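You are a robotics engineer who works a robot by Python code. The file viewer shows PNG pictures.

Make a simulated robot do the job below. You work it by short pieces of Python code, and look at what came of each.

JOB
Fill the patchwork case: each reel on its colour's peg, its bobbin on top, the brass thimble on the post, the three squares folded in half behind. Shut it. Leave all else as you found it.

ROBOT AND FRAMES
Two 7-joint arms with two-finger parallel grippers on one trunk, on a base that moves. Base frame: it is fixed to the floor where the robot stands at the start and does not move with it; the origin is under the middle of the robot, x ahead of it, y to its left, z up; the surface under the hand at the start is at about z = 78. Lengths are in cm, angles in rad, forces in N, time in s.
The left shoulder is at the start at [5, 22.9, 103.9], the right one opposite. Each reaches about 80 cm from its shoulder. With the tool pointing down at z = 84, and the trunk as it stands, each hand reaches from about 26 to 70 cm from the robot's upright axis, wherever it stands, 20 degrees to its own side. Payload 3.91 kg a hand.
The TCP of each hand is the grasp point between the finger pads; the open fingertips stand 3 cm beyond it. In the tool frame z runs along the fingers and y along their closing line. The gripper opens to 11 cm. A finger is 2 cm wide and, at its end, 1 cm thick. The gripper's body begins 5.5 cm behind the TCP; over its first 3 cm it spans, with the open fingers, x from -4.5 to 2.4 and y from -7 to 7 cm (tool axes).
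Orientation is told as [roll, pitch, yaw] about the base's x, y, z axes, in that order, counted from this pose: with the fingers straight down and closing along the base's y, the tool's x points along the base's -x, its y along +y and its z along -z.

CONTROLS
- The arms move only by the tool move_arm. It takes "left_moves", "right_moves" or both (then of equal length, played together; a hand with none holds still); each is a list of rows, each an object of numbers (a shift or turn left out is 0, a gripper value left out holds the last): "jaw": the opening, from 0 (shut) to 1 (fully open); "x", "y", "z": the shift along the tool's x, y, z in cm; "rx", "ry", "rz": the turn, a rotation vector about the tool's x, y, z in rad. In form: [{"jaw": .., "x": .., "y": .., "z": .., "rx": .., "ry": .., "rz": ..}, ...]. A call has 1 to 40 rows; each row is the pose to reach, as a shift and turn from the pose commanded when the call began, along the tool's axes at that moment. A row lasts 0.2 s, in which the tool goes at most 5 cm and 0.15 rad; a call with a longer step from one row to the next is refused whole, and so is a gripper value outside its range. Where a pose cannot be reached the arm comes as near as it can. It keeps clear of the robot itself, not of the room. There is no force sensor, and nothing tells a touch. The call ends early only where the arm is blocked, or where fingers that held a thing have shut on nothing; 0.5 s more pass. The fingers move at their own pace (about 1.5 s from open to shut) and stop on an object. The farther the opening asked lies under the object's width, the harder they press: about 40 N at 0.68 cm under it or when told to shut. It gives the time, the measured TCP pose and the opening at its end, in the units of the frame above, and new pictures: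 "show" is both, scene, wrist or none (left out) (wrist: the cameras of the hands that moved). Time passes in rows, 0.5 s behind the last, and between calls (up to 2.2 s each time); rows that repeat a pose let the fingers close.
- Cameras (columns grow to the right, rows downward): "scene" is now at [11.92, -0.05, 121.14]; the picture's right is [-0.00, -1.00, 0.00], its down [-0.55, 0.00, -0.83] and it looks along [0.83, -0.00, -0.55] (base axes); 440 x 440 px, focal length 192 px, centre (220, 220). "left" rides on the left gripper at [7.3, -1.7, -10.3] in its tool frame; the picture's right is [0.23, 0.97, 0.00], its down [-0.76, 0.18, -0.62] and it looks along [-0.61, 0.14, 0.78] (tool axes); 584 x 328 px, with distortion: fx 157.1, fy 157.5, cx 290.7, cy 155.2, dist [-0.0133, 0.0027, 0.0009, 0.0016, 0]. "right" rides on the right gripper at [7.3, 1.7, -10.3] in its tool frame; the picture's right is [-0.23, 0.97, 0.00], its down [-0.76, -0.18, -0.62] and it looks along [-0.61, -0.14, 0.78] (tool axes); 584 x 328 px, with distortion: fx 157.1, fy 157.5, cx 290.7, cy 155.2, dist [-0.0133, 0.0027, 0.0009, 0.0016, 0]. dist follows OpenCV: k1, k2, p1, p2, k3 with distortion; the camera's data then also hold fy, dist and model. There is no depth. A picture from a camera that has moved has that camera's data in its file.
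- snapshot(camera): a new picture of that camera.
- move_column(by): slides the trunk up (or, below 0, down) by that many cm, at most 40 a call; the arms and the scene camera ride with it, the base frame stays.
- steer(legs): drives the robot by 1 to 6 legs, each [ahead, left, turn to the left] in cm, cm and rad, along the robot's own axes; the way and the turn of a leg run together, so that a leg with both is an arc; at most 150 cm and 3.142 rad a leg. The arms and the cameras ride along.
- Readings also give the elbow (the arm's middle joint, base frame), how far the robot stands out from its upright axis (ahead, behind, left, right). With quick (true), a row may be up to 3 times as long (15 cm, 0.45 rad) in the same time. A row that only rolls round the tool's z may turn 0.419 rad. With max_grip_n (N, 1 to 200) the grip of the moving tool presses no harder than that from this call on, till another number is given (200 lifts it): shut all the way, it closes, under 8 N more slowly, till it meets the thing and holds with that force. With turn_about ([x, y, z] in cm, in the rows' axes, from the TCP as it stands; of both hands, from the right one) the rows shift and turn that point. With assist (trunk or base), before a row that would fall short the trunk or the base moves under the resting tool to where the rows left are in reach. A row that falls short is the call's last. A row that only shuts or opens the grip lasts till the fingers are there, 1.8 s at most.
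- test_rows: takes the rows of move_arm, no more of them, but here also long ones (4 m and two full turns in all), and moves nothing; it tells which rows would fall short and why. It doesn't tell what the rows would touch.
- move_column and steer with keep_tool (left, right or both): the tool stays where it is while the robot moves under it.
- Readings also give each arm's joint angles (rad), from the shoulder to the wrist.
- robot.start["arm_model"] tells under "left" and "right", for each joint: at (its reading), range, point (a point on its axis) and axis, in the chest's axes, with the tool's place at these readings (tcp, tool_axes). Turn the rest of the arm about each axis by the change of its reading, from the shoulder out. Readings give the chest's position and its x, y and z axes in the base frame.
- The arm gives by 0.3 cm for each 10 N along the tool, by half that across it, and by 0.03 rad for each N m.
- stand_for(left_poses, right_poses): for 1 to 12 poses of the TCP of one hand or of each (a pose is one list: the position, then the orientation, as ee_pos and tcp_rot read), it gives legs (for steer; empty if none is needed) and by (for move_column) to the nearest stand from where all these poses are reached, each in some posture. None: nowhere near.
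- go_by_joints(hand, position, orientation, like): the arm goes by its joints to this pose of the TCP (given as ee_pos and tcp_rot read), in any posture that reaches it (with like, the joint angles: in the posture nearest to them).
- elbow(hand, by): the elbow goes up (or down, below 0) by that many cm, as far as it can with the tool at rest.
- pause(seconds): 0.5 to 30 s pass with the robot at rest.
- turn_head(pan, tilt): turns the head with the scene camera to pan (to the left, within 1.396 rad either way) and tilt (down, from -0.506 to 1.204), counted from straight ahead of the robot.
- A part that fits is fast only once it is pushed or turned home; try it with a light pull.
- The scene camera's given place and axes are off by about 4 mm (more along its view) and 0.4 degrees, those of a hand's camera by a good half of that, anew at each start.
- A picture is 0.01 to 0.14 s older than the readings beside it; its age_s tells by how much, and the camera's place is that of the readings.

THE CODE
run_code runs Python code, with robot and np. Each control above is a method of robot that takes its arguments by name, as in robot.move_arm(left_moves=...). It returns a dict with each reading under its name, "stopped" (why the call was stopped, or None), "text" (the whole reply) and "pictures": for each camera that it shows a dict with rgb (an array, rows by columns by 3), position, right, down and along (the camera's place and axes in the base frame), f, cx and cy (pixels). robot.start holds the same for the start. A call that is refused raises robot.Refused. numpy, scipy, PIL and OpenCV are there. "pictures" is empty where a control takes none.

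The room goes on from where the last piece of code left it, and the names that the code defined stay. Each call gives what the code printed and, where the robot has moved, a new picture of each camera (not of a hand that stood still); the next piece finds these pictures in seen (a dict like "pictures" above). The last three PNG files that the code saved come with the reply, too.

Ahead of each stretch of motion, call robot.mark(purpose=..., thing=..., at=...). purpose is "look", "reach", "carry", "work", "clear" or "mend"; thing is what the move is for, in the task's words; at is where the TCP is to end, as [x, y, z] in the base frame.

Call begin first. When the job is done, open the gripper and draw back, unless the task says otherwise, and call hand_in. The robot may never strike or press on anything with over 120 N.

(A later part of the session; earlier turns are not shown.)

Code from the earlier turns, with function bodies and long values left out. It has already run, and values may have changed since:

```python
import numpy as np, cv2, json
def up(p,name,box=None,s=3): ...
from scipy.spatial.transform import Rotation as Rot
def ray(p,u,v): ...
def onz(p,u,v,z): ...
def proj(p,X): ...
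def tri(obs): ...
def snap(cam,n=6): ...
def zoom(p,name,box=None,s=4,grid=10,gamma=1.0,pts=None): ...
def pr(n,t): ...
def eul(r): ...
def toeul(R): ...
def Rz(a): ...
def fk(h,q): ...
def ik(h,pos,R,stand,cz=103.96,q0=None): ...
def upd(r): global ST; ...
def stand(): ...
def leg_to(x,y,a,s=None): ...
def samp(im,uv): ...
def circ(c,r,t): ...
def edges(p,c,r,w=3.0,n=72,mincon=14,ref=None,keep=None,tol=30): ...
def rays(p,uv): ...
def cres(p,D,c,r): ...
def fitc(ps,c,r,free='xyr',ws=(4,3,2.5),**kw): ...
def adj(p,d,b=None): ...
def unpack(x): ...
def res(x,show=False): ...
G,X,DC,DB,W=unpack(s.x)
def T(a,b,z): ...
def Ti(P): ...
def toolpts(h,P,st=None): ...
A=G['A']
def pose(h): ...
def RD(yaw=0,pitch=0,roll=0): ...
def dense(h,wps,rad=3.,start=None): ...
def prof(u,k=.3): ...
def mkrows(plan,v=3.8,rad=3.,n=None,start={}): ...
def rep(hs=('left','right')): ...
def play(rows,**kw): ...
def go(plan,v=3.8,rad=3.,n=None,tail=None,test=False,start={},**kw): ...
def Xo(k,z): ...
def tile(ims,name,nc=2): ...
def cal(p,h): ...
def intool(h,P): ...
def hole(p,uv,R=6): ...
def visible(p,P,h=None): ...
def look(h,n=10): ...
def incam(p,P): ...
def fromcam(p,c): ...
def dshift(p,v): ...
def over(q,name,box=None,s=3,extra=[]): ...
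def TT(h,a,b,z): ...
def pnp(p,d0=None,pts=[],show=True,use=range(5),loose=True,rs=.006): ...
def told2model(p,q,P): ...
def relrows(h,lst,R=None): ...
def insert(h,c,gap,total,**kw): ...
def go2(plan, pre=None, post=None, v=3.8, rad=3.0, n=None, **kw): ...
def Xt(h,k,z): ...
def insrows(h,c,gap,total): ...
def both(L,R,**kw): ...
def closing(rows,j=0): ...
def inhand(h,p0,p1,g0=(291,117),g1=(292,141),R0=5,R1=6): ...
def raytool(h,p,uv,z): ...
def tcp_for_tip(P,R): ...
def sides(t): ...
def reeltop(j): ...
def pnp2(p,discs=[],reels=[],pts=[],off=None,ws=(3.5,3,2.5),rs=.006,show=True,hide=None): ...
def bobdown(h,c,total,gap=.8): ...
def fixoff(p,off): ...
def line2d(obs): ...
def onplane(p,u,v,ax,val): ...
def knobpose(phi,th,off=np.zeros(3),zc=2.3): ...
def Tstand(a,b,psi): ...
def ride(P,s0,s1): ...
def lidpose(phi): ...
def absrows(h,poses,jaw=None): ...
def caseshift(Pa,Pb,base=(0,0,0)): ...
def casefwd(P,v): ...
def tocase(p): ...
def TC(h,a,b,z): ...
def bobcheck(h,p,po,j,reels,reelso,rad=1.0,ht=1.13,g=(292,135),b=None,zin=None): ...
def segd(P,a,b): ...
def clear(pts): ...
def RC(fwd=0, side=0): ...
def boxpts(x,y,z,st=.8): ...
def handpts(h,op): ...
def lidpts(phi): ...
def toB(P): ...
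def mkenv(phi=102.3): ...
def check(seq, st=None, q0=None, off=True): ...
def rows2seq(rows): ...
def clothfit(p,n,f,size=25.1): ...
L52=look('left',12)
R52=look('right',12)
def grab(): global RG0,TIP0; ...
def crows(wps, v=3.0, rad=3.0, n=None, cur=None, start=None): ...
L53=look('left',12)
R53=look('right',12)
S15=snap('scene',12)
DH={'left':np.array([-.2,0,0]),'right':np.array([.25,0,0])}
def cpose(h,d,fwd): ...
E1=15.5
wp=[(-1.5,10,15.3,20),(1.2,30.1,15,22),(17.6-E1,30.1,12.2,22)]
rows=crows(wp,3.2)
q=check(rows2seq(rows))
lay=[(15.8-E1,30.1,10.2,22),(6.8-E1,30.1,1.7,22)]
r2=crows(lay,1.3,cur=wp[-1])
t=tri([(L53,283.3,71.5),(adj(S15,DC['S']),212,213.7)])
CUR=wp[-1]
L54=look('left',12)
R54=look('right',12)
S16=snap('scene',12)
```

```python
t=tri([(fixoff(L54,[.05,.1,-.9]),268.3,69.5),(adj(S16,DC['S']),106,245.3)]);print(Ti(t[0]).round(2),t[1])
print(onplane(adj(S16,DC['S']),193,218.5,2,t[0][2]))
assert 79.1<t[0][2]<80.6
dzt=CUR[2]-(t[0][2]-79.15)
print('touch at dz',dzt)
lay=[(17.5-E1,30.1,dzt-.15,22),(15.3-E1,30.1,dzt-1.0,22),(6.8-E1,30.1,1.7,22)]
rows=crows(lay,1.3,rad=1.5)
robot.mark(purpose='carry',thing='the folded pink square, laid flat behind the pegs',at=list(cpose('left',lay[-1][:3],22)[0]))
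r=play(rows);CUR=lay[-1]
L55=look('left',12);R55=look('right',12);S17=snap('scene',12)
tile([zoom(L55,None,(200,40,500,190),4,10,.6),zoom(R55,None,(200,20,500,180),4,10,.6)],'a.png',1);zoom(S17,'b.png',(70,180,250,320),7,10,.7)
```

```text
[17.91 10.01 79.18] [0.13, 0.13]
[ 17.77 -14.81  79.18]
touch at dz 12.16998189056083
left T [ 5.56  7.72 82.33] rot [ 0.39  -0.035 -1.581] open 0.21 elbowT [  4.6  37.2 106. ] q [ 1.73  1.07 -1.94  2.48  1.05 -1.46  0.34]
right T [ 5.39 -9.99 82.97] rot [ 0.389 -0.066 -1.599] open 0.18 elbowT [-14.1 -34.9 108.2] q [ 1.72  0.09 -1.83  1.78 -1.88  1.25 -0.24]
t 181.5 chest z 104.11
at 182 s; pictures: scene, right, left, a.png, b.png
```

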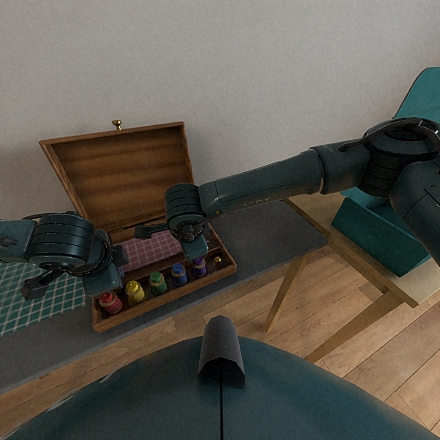

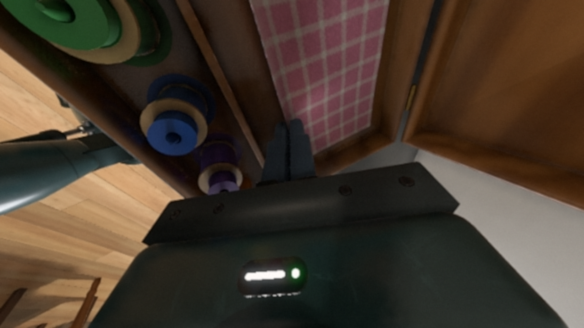

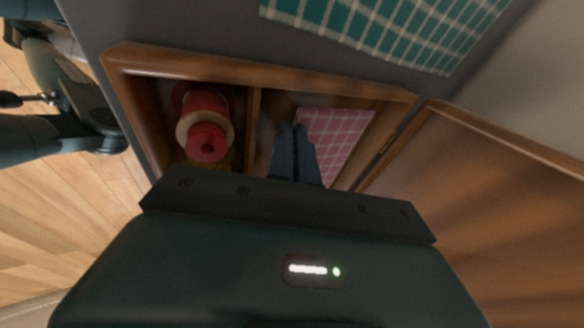

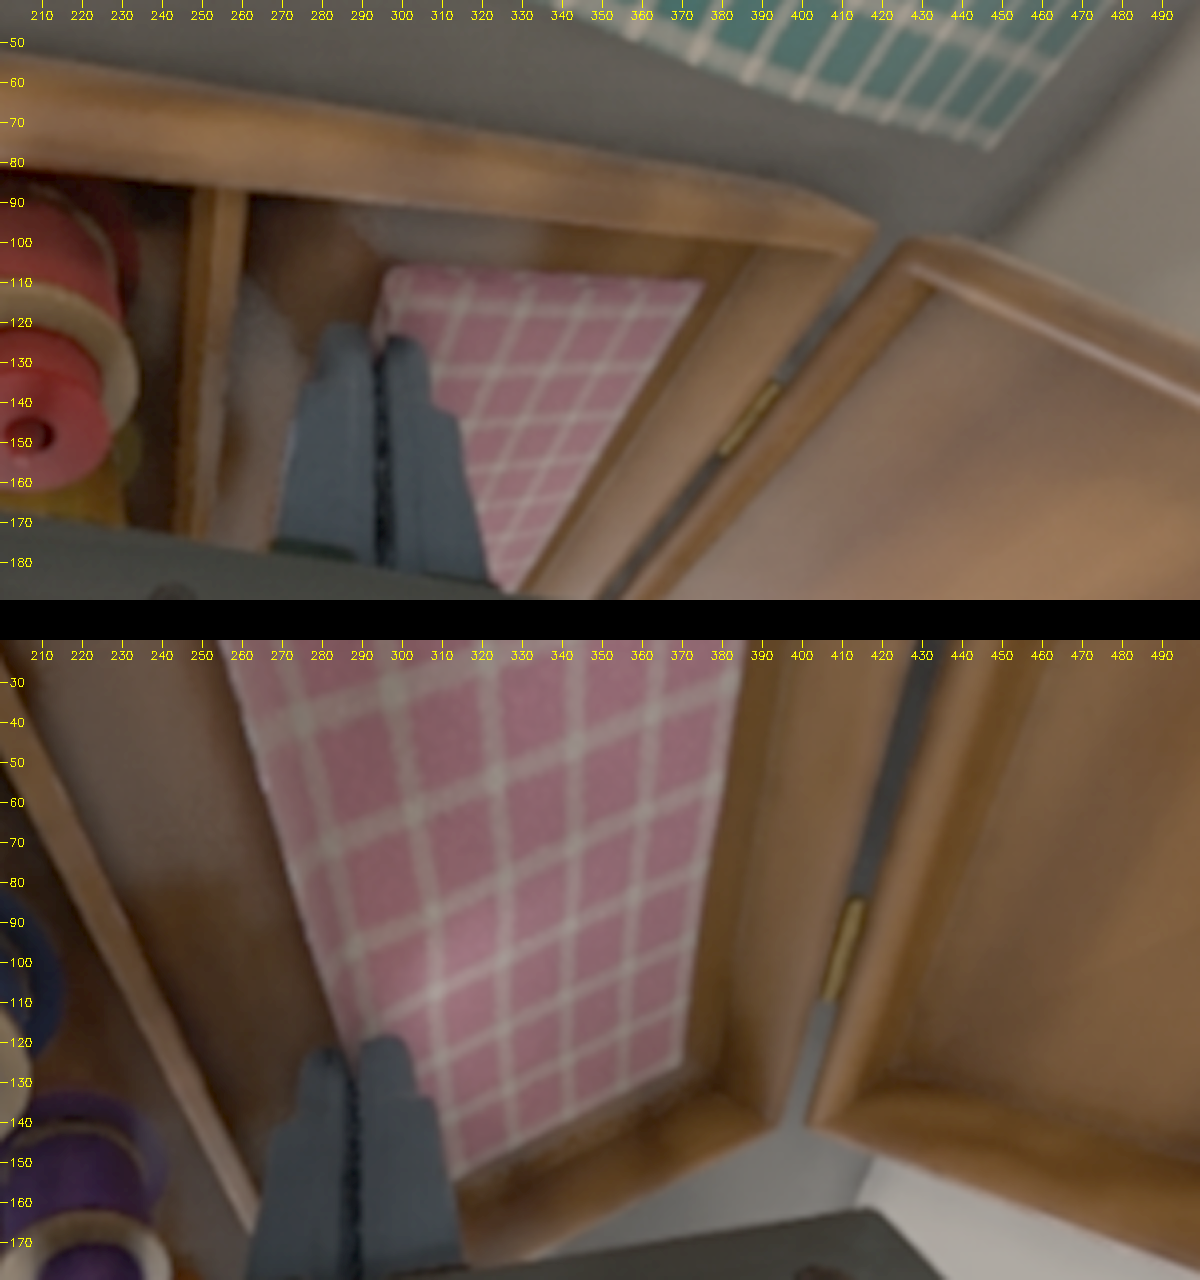

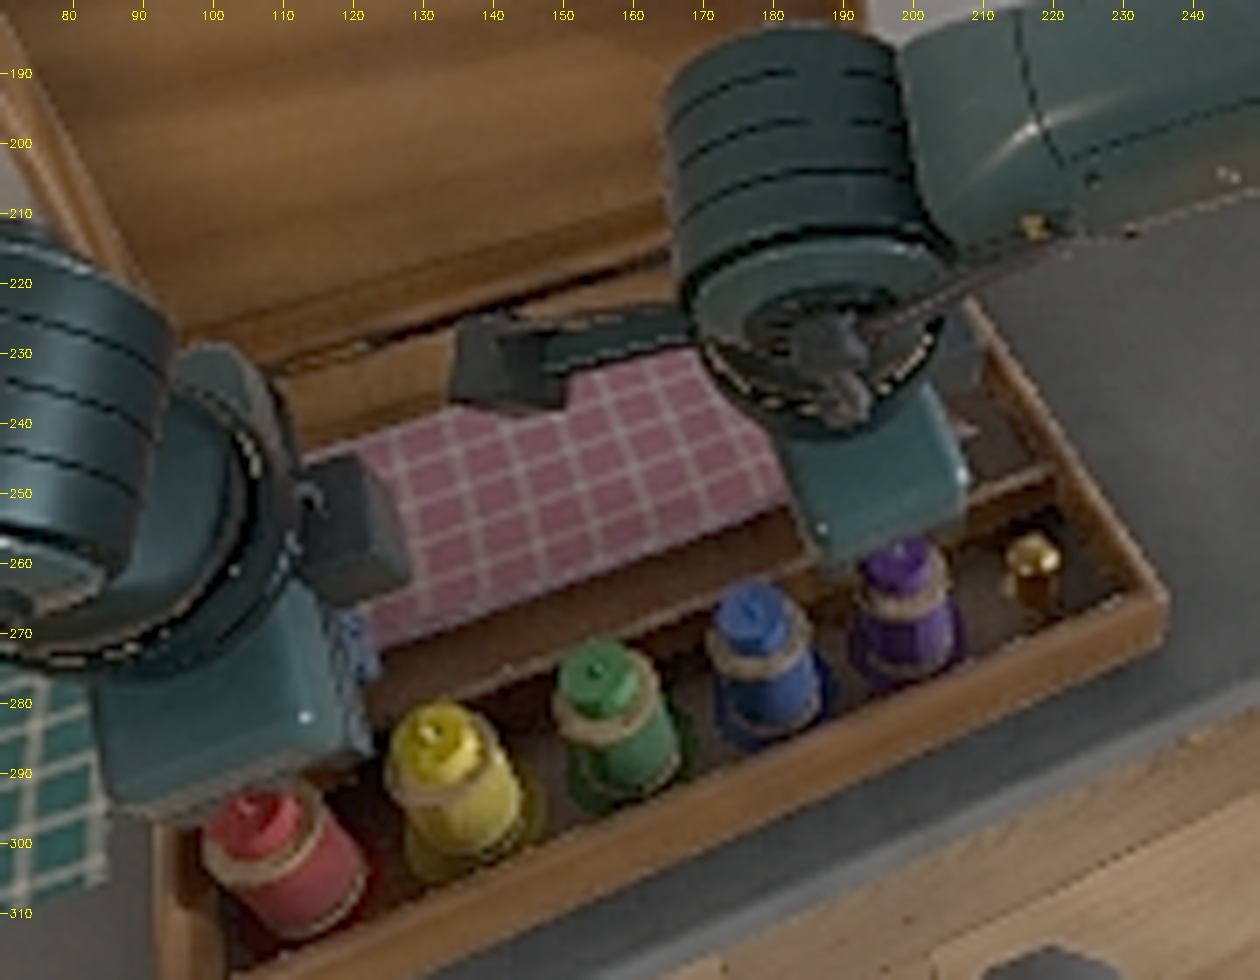

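```python
def release(up=9.5,fwd=10,op=1.8,tw=0):
    global CUR
    wp=[(CUR[0]-.2,CUR[1],CUR[2]+2.5,CUR[3]-1),(CUR[0]+1,CUR[1],CUR[2]+up,fwd)]
    rows=crows(wp,2.6,rad=2)
    for k in rows:
        for i,x in enumerate(rows[k]): x['jaw']=(op if i<3 else 4.4)/11
        rows[k]=[dict(jaw=op/11)]+rows[k]
    check(rows2seq(rows));print(robot.test_rows(**rows)['text']);CUR=wp[-1];return rows
rows=release()
robot.mark(purpose='clear',thing='the folded pink square',at=list(cpose('left',CUR[:3],CUR[3])[0]))
r=play(rows)
L56=look('left',12);R56=look('right',12);S18=snap('scene',12)
tile([zoom(L56,None,(200,40,500,190),4,10,.6),zoom(R56,None,(200,20,500,180),4,10,.6)],'a.png',1);zoom(S18,'b.png',(70,180,250,320),7,10,.7)
```

```text
{'left elbowroom': (0.0, 0), 'left hand-case': (0.7, 0), 'right elbowroom': (0.7, 0), 'right hand-case': (0.8, 0), 'hand-hand': (1.7, 1), 'hand-arm': (4.0, 6)}
every row is in reach
left T [ 7.23  7.64 92.15] rot [ 0.169 -0.025 -1.574] open 4.39 elbowT [  3.5  38.1 109.3] q [ 1.92  1.1  -1.7   2.28  1.64 -1.59  0.04]
right T [ 7.06 -9.95 92.57] rot [ 0.174 -0.07  -1.58 ] open 4.39 elbowT [-13.9 -32.9 112.1] q [ 1.83  0.03 -1.64  1.5  -1.49  1.49 -0.55]
t 183.8 chest z 104.11
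at 184 s; pictures: scene, right, left, a.png, b.png
```

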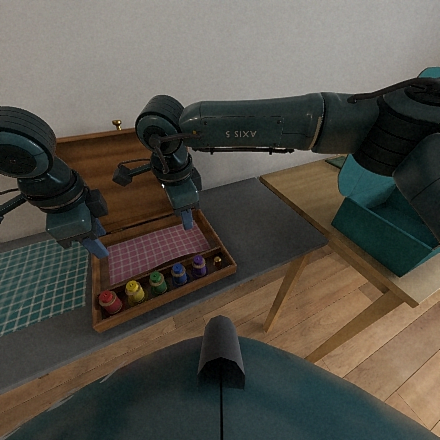

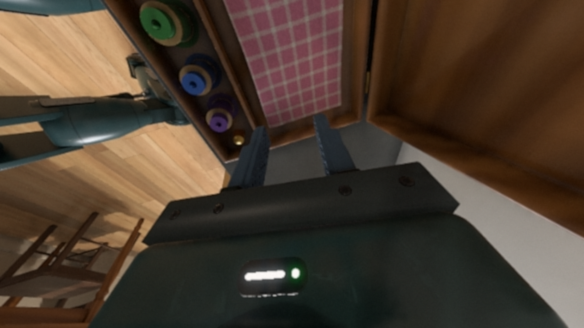

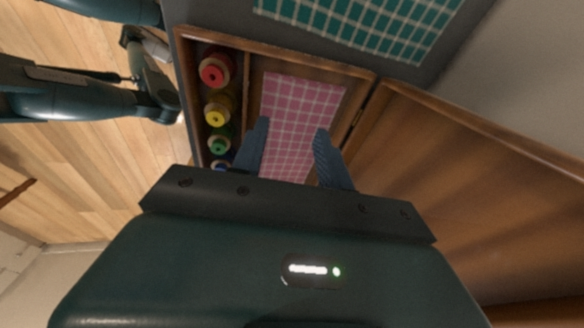

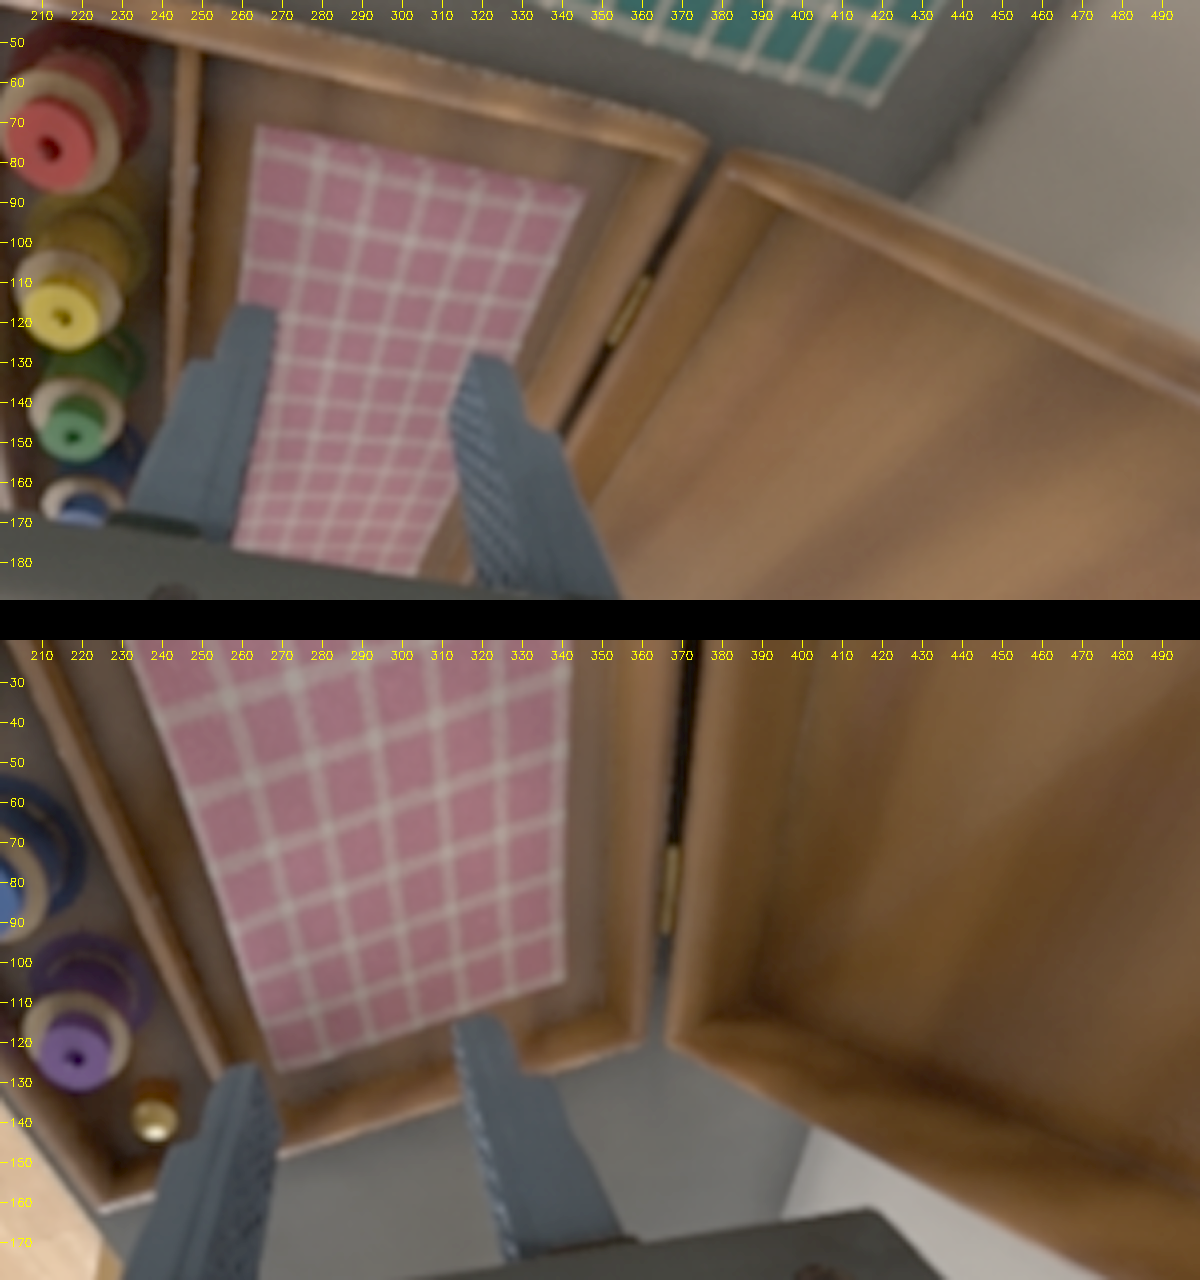

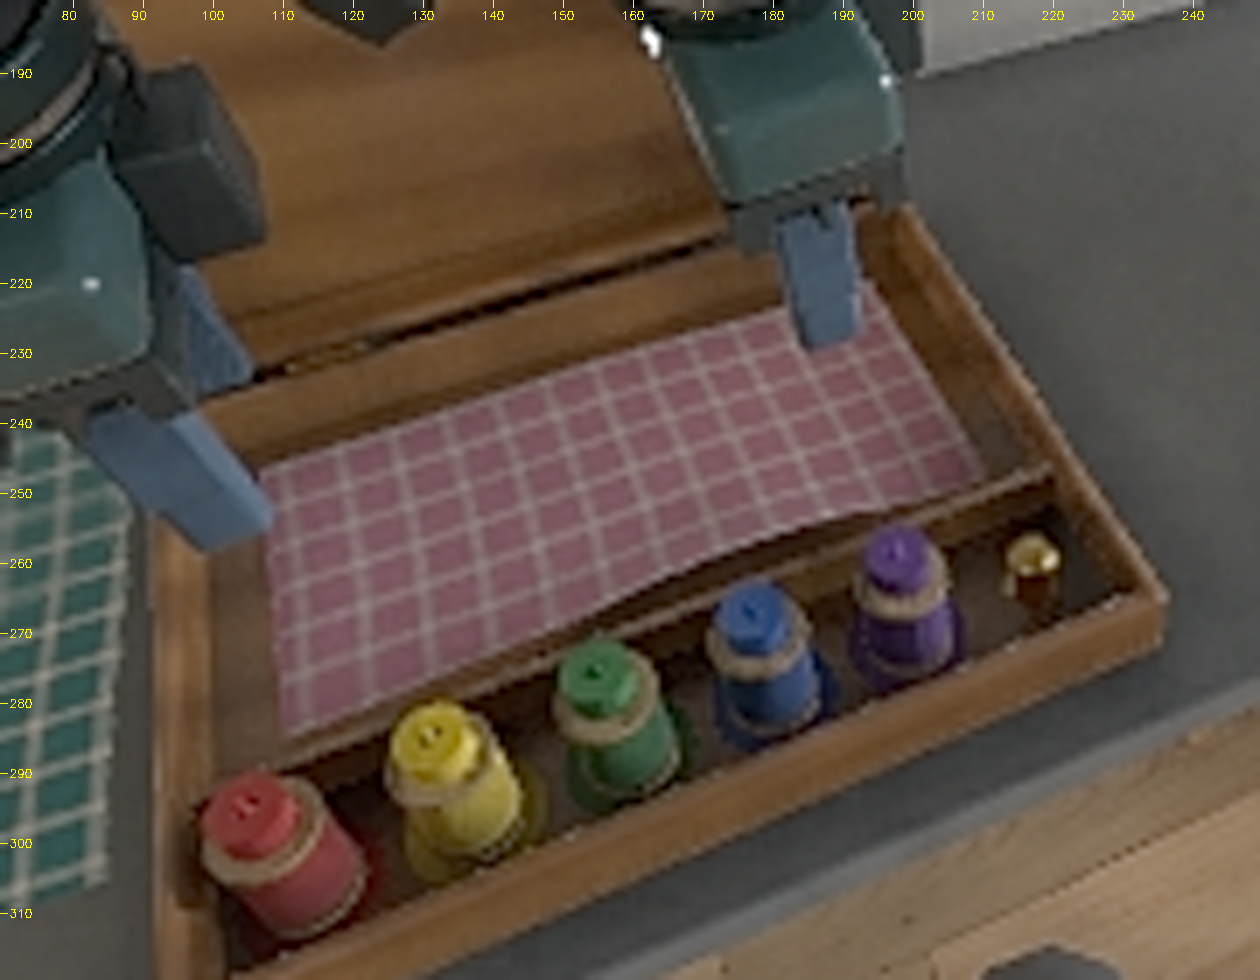

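```python
print([onplane(adj(S18,DC['S']),*uv,2,79.3) for uv in[(110,285),(210.5,247),(107,247)]])
st2=Tstand(-36,14.5,0);s0=stand()
for u in(.33,.66,1):
    s_=s0+(st2-s0)*u;check({h:[(ride(pose(h)[0],s0,s_),Rz(s_[2]-s0[2])@pose(h)[1],.4)] for h in('left','right')},s_)
robot.mark(purpose='reach',thing="the teal square's middle line",at=list(T(15.7,37.5,84)))
r=upd(robot.steer(legs=[leg_to(*st2)]));print(Ti(np.r_[stand()[:2],0]).round(2),stand()[2]-A);rep()
RL,RR_=RC(0,1.5),RC(0,3)
pl={'left':[(tcp_for_tip(T(14.5,37.6,86),RL),RL),(tcp_for_tip(T(15.8,37.6,80.6),RL),RL)],'right':[(tcp_for_tip(T(14.2,19.6,86.6),RR_),RR_),(tcp_for_tip(T(15.25,19.2,81.2),RR_),RR_)]}
rows=mkrows(pl,3.6,3);q=check(rows2seq(rows));print(robot.test_rows(**rows)['text'])
```

```text
[array([ 4.79,  9.81, 79.3 ]), array([  5.01, -15.16,  79.3 ]), array([17.04,  9.89, 79.3 ])]
{'left elbowroom': (0.2, 0), 'right elbowroom': (1.0, 0), 'hand-hand': (1.6, 0), 'hand-arm': (3.9, 0)}
{'left elbowroom': (0.2, 0), 'right elbowroom': (1.0, 0), 'hand-hand': (1.7, 0), 'hand-arm': (3.9, 0)}
{'left elbowroom': (0.2, 0), 'right elbowroom': (1.0, 0), 'hand-hand': (1.7, 0), 'hand-arm': (4.0, 0)}
[-36.04  14.61   0.  ] 0.0026459815772751083
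left T [ 0.36 38.49 92.11] rot [ 0.169 -0.028 -1.125] open 4.39 elbowT [-16.3  64.3 109.3] q [ 1.92  1.1  -1.7   2.28  1.64 -1.59  0.04]
right T [ 7.93 22.57 92.57] rot [ 0.175 -0.072 -1.129] open 4.39 elbowT [ -1.   -7.3 112.1] q [ 1.84  0.03 -1.65  1.5  -1.49  1.49 -0.55]
{'left elbowroom': (0.3, 0), 'right elbowroom': (1.0, 0), 'right hand-case': (5.5, 7), 'right hand-lid': (2.4, 7), 'hand-hand': (1.5, 2), 'hand-arm': (3.6, 2)}
every row is in reach
at 185 s; pictures: scene, right, left
```

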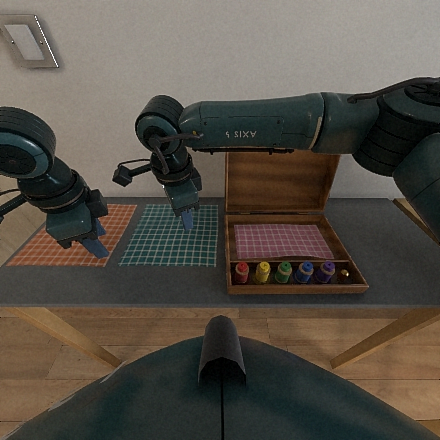

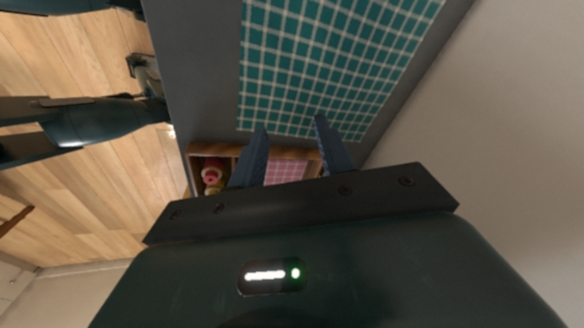

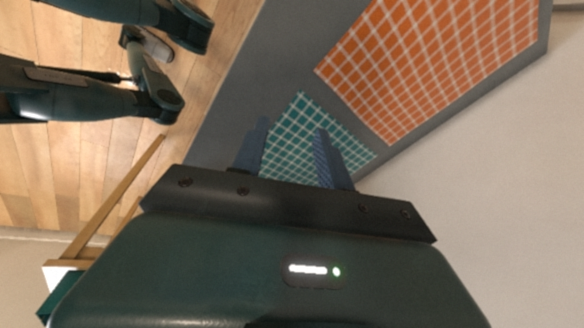

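```python
S19=snap('scene',12)
r=play(rows)
L57=look('left',12);R57=look('right',12)
zoom(L57,'a.png',(80,0,520,190),3.4,20,.7);zoom(R57,'b.png',(80,0,520,190),3.4,20,.7)
Sm=adj(S19,DC['S']);zoom(S19,'c.png',(0,190,240,280),6,10,.7,proj(Sm,[X[k] for k in('te_nr','te_fl','te_fr','or_nr','or_nl','or_fr','or_fl')]))
```

```text
left T [15.78 37.6  83.56] rot [ 0.002 -0.024 -1.571] open 4.39 elbowT [ -7.2  57.2 105.7] q [ 1.66  0.75 -1.74  1.52  1.66 -1.44 -0.81]
right T [15.28 19.2  84.2 ] rot [-0.002 -0.051 -1.573] open 4.39 elbowT [-1.000e-01 -5.400e+00  1.062e+02] q [ 1.65 -0.03 -1.74  1.08 -1.44  1.51 -0.47]
t 187.3 chest z 104.06
at 187 s; pictures: scene, right, left, a.png, b.png, c.png
```

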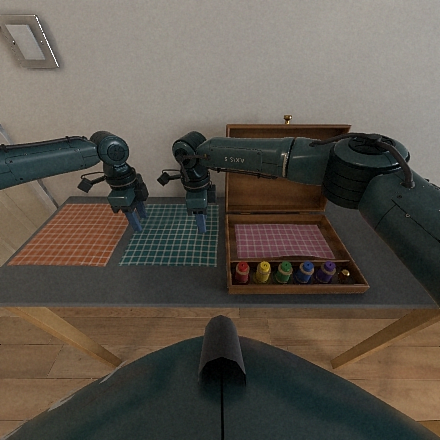

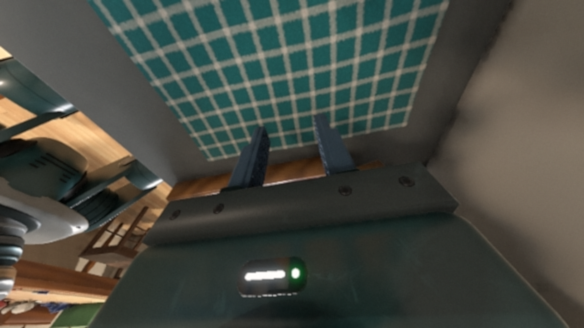

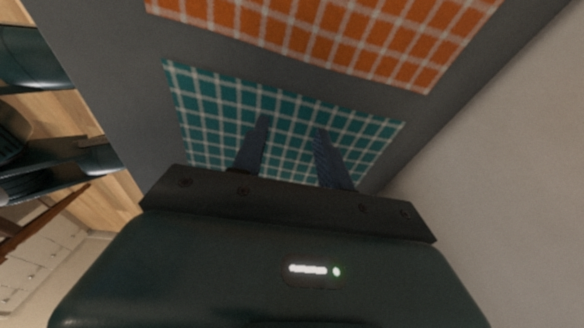

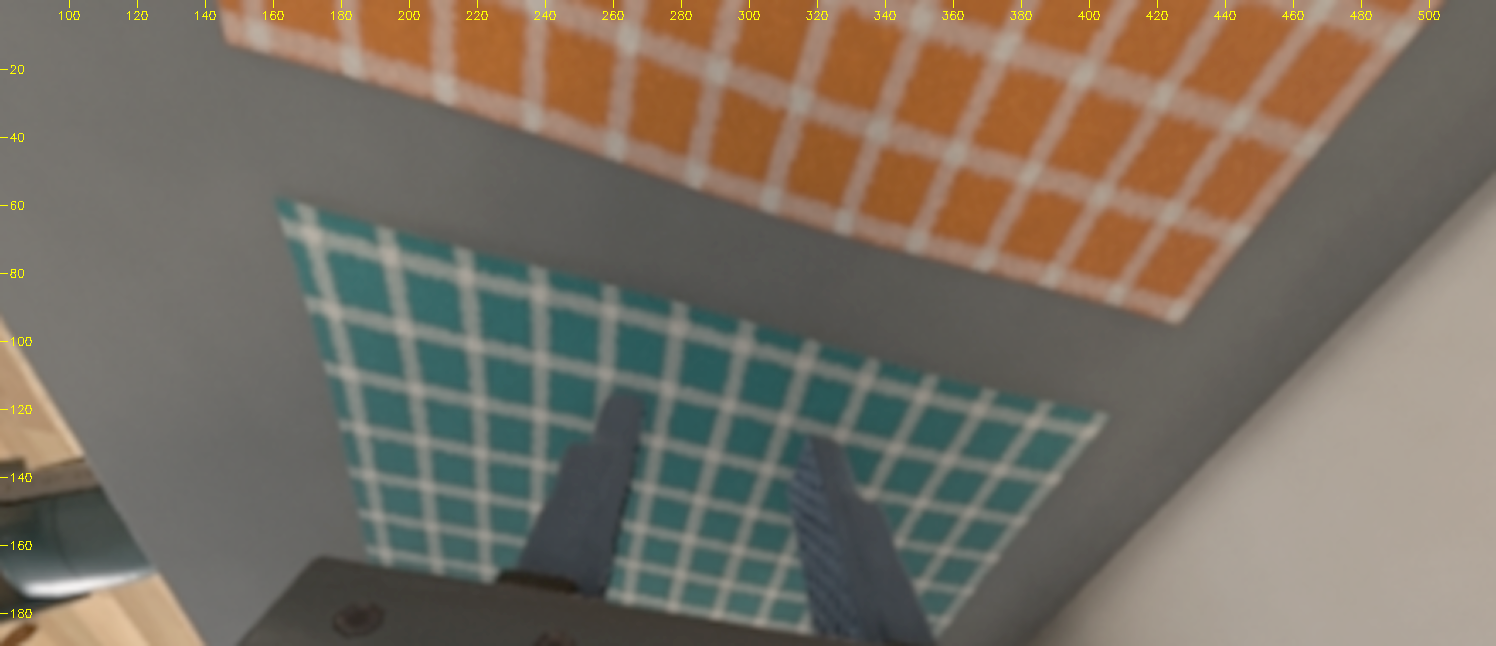

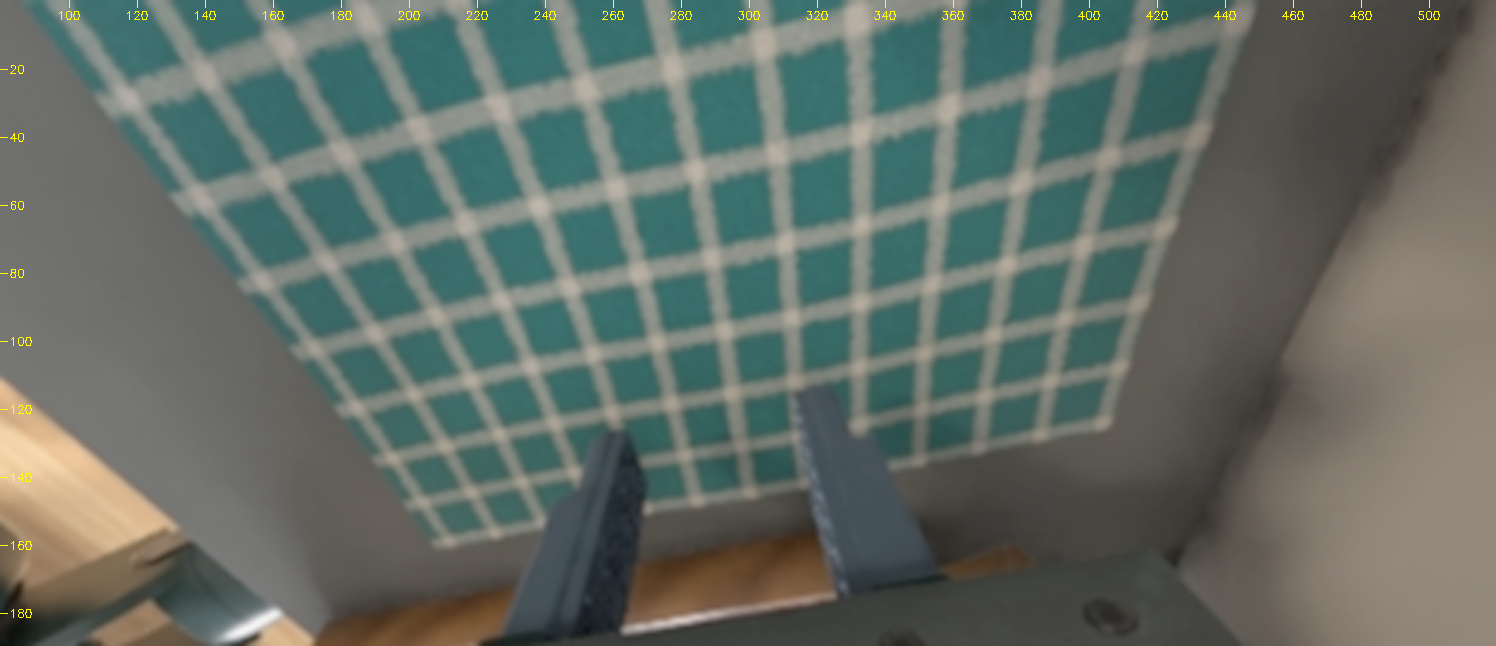

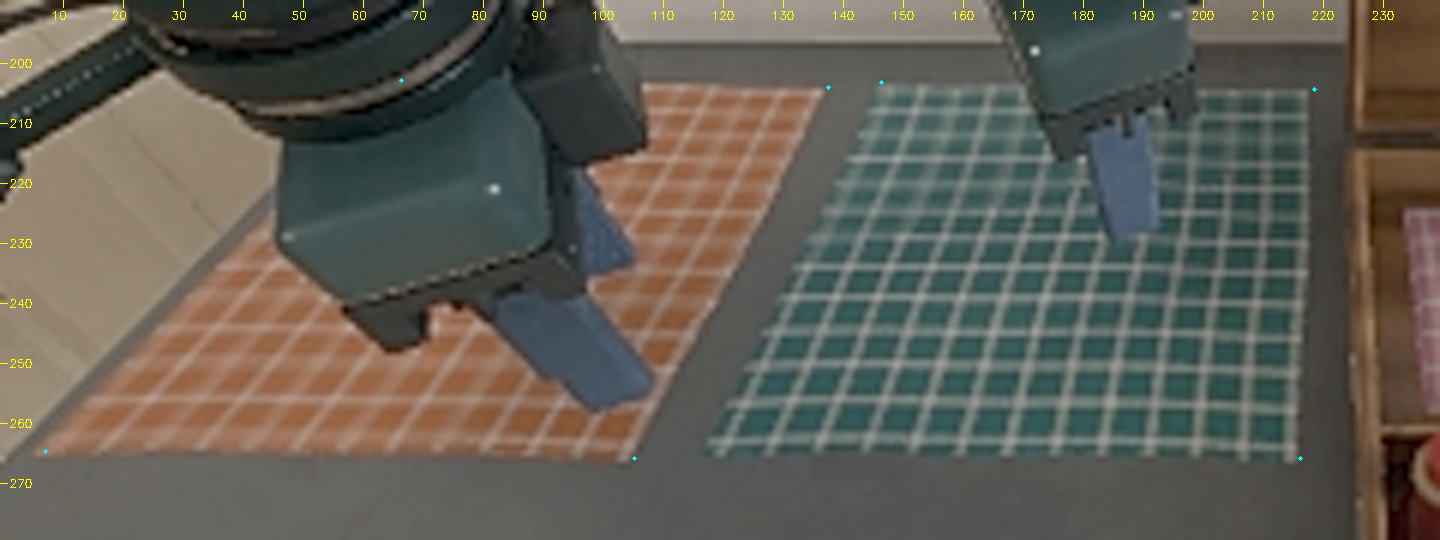

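```python
def pinch(fitL,fitR,e2L,e2R,name):
    (zl,ml),(zr,mr)=fitL,fitR
    tl=tcp_for_tip(T(ml[0]-.03,e2L,zl+.28),RL);tr=tcp_for_tip(T(mr[0]+.05,e2R,zr+.13),RR_)
    robot.mark(purpose='reach',thing="the %s square's middle line"%name,at=list(tl))
    play({'left_moves':absrows('left',[(tl+[0,0,z],RL) for z in(2.0,1.0,.4,.12,0)]),'right_moves':absrows('right',[(tr+[0,0,z],RR_) for z in(2.0,1.0,.4,.12,0)])})
    sl,sr=(pose('left')[0]-tl)[2],(pose('right')[0]-tr)[2];print('short by',sl,sr)
    assert .08<sl<.8 and .08<sr<.8
    robot.mark(purpose='work',thing='the %s square, pinched along its middle line'%name,at=list(pose('left')[0]))
    js=[3.3,2.2,1.2,0,0];dl,dr=(0 if sl<.35 else .22-sl),(0 if sr<.35 else .22-sr)
    play({'left_moves':[dict(z=float(dl),jaw=j/11) for j in js],'right_moves':[dict(z=float(dr),jaw=j/11) for j in js]},max_grip_n=25)
    return sl+dl,sr+dr
fL=clothfit(L57,(160.7,57.7),(405.7,121.5));fR=clothfit(R57,(207,161.3),(406.3,125.7))
PR=pinch(fL,fR,37.6,19.2,'teal')
L58=look('left',12);R58=look('right',12)
tile([zoom(L58,None,(140,50,440,180),4,10,.7),zoom(R58,None,(140,50,440,180),4,10,.7)],'a.png',1)
```

```text
z 77.4 [ 3.08 40.4  77.4 ] [28.18 40.01 77.4 ] mid [15.63 40.2  77.4 ]
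z 78.22 [ 2.78 15.07 78.22] [27.88 14.78 78.22] mid [15.33 14.92 78.22]
left T [15.61 37.61 80.92] rot [ 0.005 -0.024 -1.573] open 4.39 elbowT [ -7.1  57.2 105. ] q [ 1.62  0.75 -1.78  1.53  1.63 -1.38 -0.81]
right T [15.35 19.39 81.48] rot [ 0.    -0.051 -1.573] open 4.37 elbowT [-1.000e-01 -5.000e+00  1.047e+02] q [ 1.6  -0.04 -1.76  1.06 -1.47  1.46 -0.48]
t 188.6 chest z 104.15
short by 0.24216557279936524 0.13180602109100903
left T [15.66 37.62 80.92] rot [ 0.007 -0.026 -1.575] open 0.21 elbowT [ -7.1  57.2 104.9] q [ 1.62  0.75 -1.78  1.53  1.63 -1.38 -0.81]
right T [15.33 19.42 81.48] rot [ 0.    -0.047 -1.569] open 0.18 elbowT [-1.000e-01 -5.100e+00  1.047e+02] q [ 1.6  -0.04 -1.76  1.06 -1.47  1.46 -0.48]
t 191.7 chest z 104.13
at 192 s; pictures: scene, right, left, a.png
```

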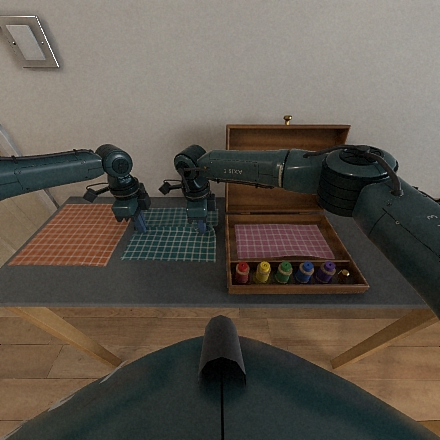

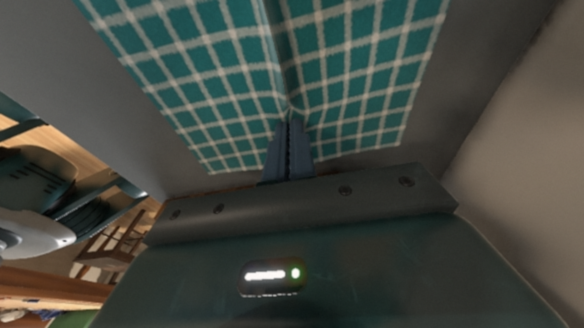

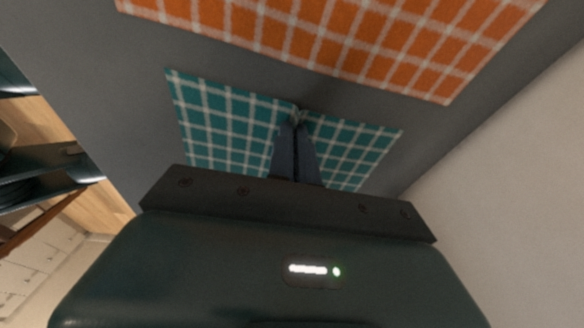

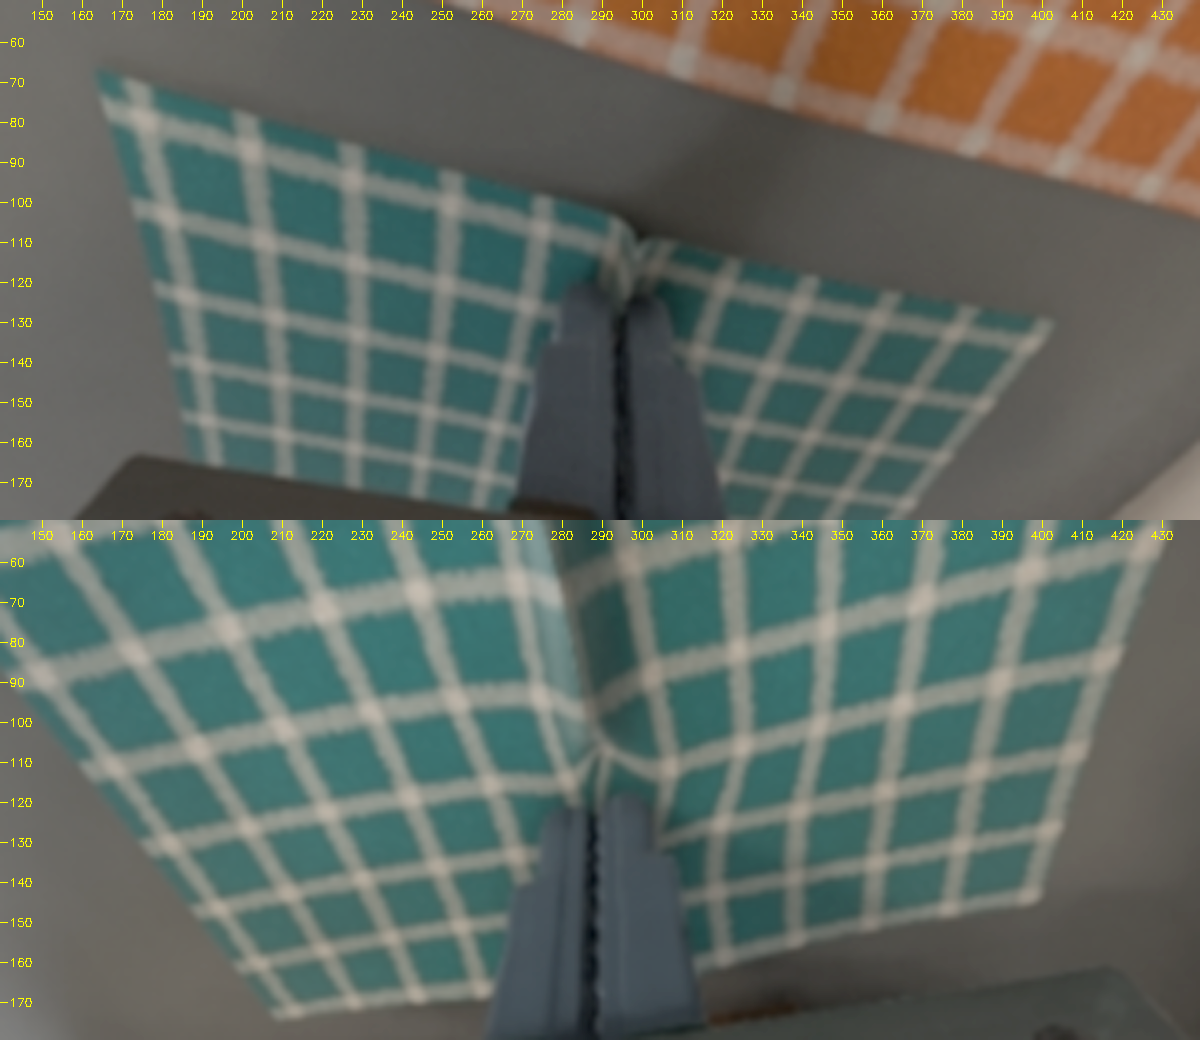

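```python
print([onplane(L58,*uv,2,77.4) for uv in[(163.3,66.7),(403,129)]],[onplane(R58,*uv,2,78.2) for uv in[(207.5,174.5),(400,145)]])
grab();DH={'left':np.array([-.2,0,0]),'right':np.array([.25,0,0])}
CUR=(0,0,0,0);wp=[(0,0,6,0),(-1.2,0,14.8,14)]
rows=crows(wp,2.2);q=check(rows2seq(rows));print(robot.test_rows(**rows)['text'])
for k,d in zip(rows,PR):
    for x in rows[k]: x['z']-=float(d)
robot.mark(purpose='work',thing='the teal square, lifted by its middle so that it folds in half',at=list(cpose('left',wp[-1][:3],wp[-1][3])[0]))
r=play(rows);CUR=wp[-1]
L59=look('left',12);R59=look('right',12);S20=snap('scene',12)
tile([zoom(L59,None,(190,20,390,150),4,10,.7),zoom(R59,None,(190,20,390,150),4,10,.7)],'a.png',2);zoom(S20,'b.png',(85,140,245,260),8,10,.7)
E1=15.6;DE2=-2.55-27.65
wp=[(-1.5,DE2+18,15.5,20),(1.2,DE2,15.2,22),(17.6-E1,DE2,12.6,22)]
rows=crows(wp,3.2);q=check(rows2seq(rows));print(robot.test_rows(**rows)['text'])
```

```text
[array([ 4.82, 40.6 , 77.4 ]), array([26.04, 40.04, 77.4 ])] [array([ 4.19, 15.38, 78.2 ]), array([26.  , 14.85, 78.2 ])]
{'left': array([15.67581705, 37.54018126, 77.92108742]), 'right': array([15.33257285, 19.27863107, 78.48331289])}
{'left elbowroom': (0.7, 8), 'right elbowroom': (1.2, 9), 'right hand-case': (5.6, 0), 'right hand-lid': (2.3, 0), 'hand-hand': (2.5, 0), 'hand-arm': (4.4, 0)}
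every row is in reach
left T [13.84 37.64 95.77] rot [ 0.241 -0.024 -1.58 ] open 0.21 elbowT [-10.9  60.1 110.5] q [ 1.88  0.88 -1.66  1.78  1.62 -1.51 -0.69]
right T [13.45 19.5  96.22] rot [ 0.243 -0.047 -1.578] open 0.18 elbowT [ -1.5  -7.8 113.9] q [ 1.89  0.05 -1.66  1.34 -1.48  1.55 -0.28]
t 194.1 chest z 104.19
{'left elbowroom': (0.7, 5), 'left hand-lid': (4.4, 14), 'right elbowroom': (0.7, 11), 'right hand-lid': (4.4, 14), 'hand-hand': (2.5, 0), 'hand-arm': (4.4, 0)}
every row is in reach
at 195 s; pictures: scene, right, left, a.png, b.png
```

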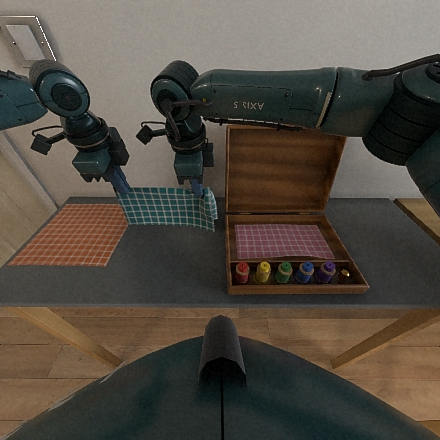

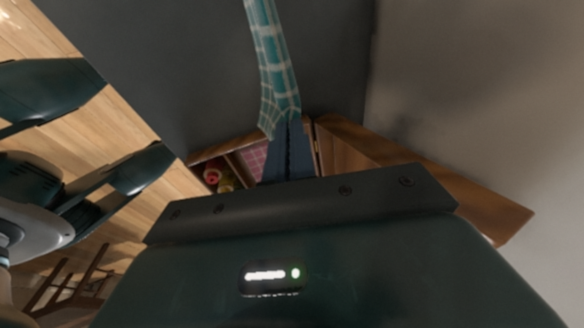

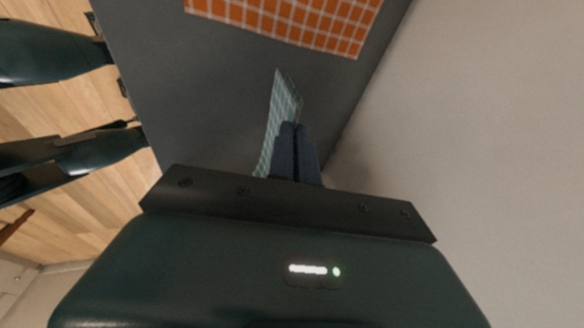

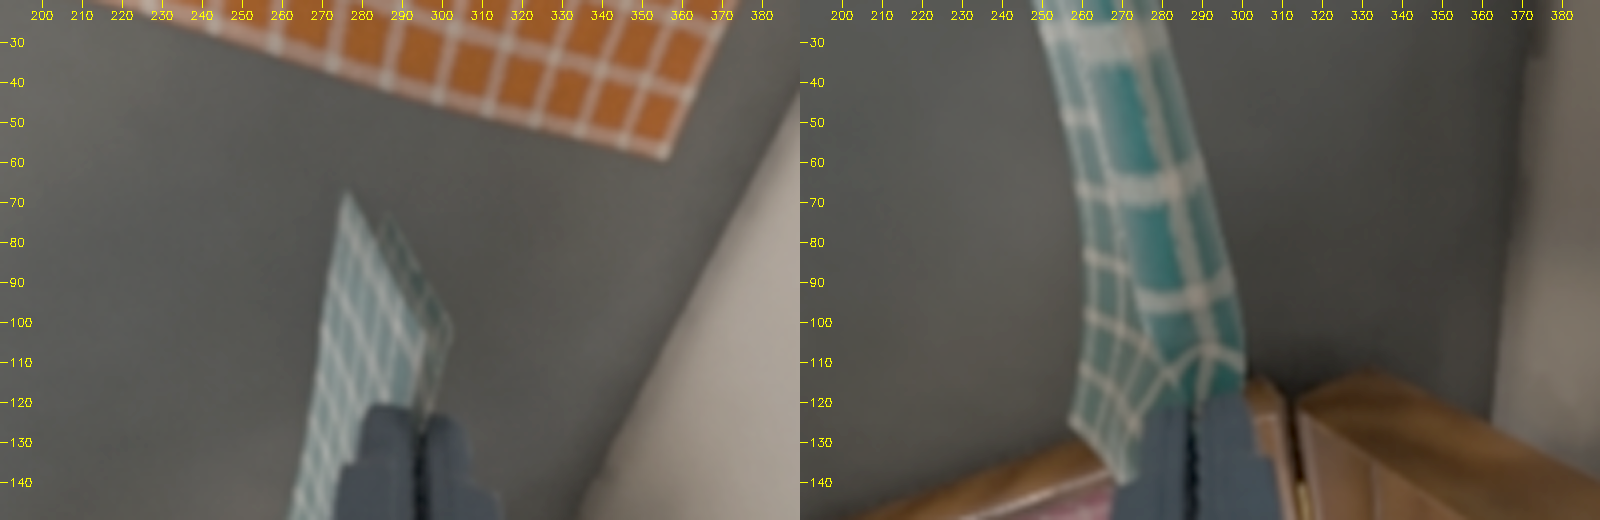

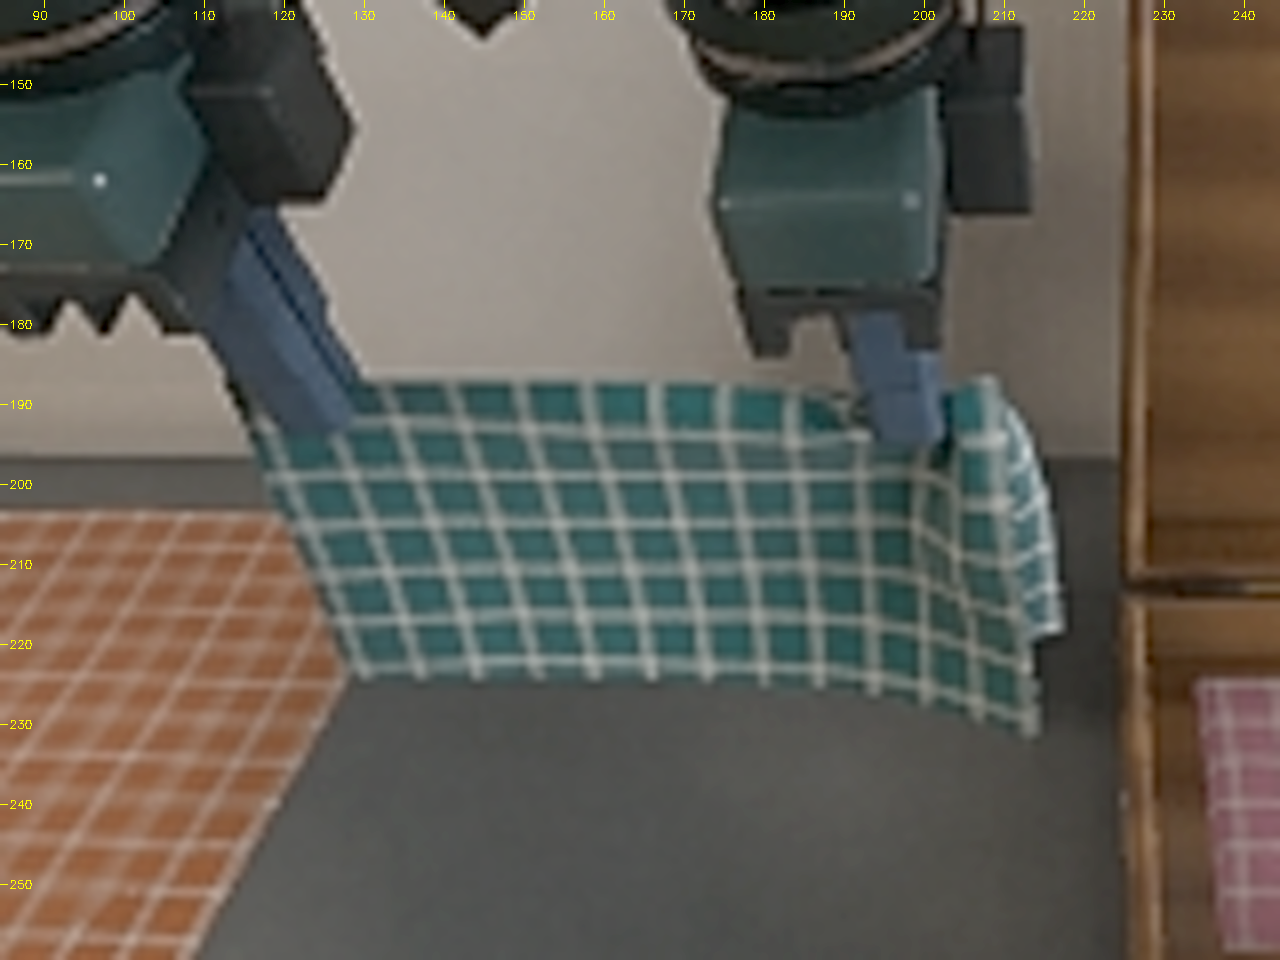

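```python
robot.mark(purpose='carry',thing="the folded teal square to the case's rear compartment",at=list(cpose('left',wp[-1][:3],wp[-1][3])[0]))
r=play(rows);CUR=wp[-1]
L60=look('left',12);R60=look('right',12);S21=snap('scene',12)
tile([zoom(L60,None,(190,20,390,170),4,10,.6),zoom(R60,None,(190,20,390,170),4,10,.6)],'a.png',2);zoom(S21,'b.png',(210,160,380,300),8,10,.7)
```

```text
left T [16.46  7.35 93.24] rot [ 0.389 -0.023 -1.583] open 0.21 elbowT [ -0.9  36.1 111.6] q [ 1.82  0.02 -1.69  1.33  1.47 -1.4  -0.25]
right T [ 16.37 -10.75  94.  ] rot [ 0.389 -0.05  -1.589] open 0.18 elbowT [-11.5 -31.6 110.7] q [ 1.92  0.91 -1.78  1.81 -1.69  1.38 -0.65]
t 198.1 chest z 104.15
at 198 s; pictures: scene, right, left, a.png, b.png
```

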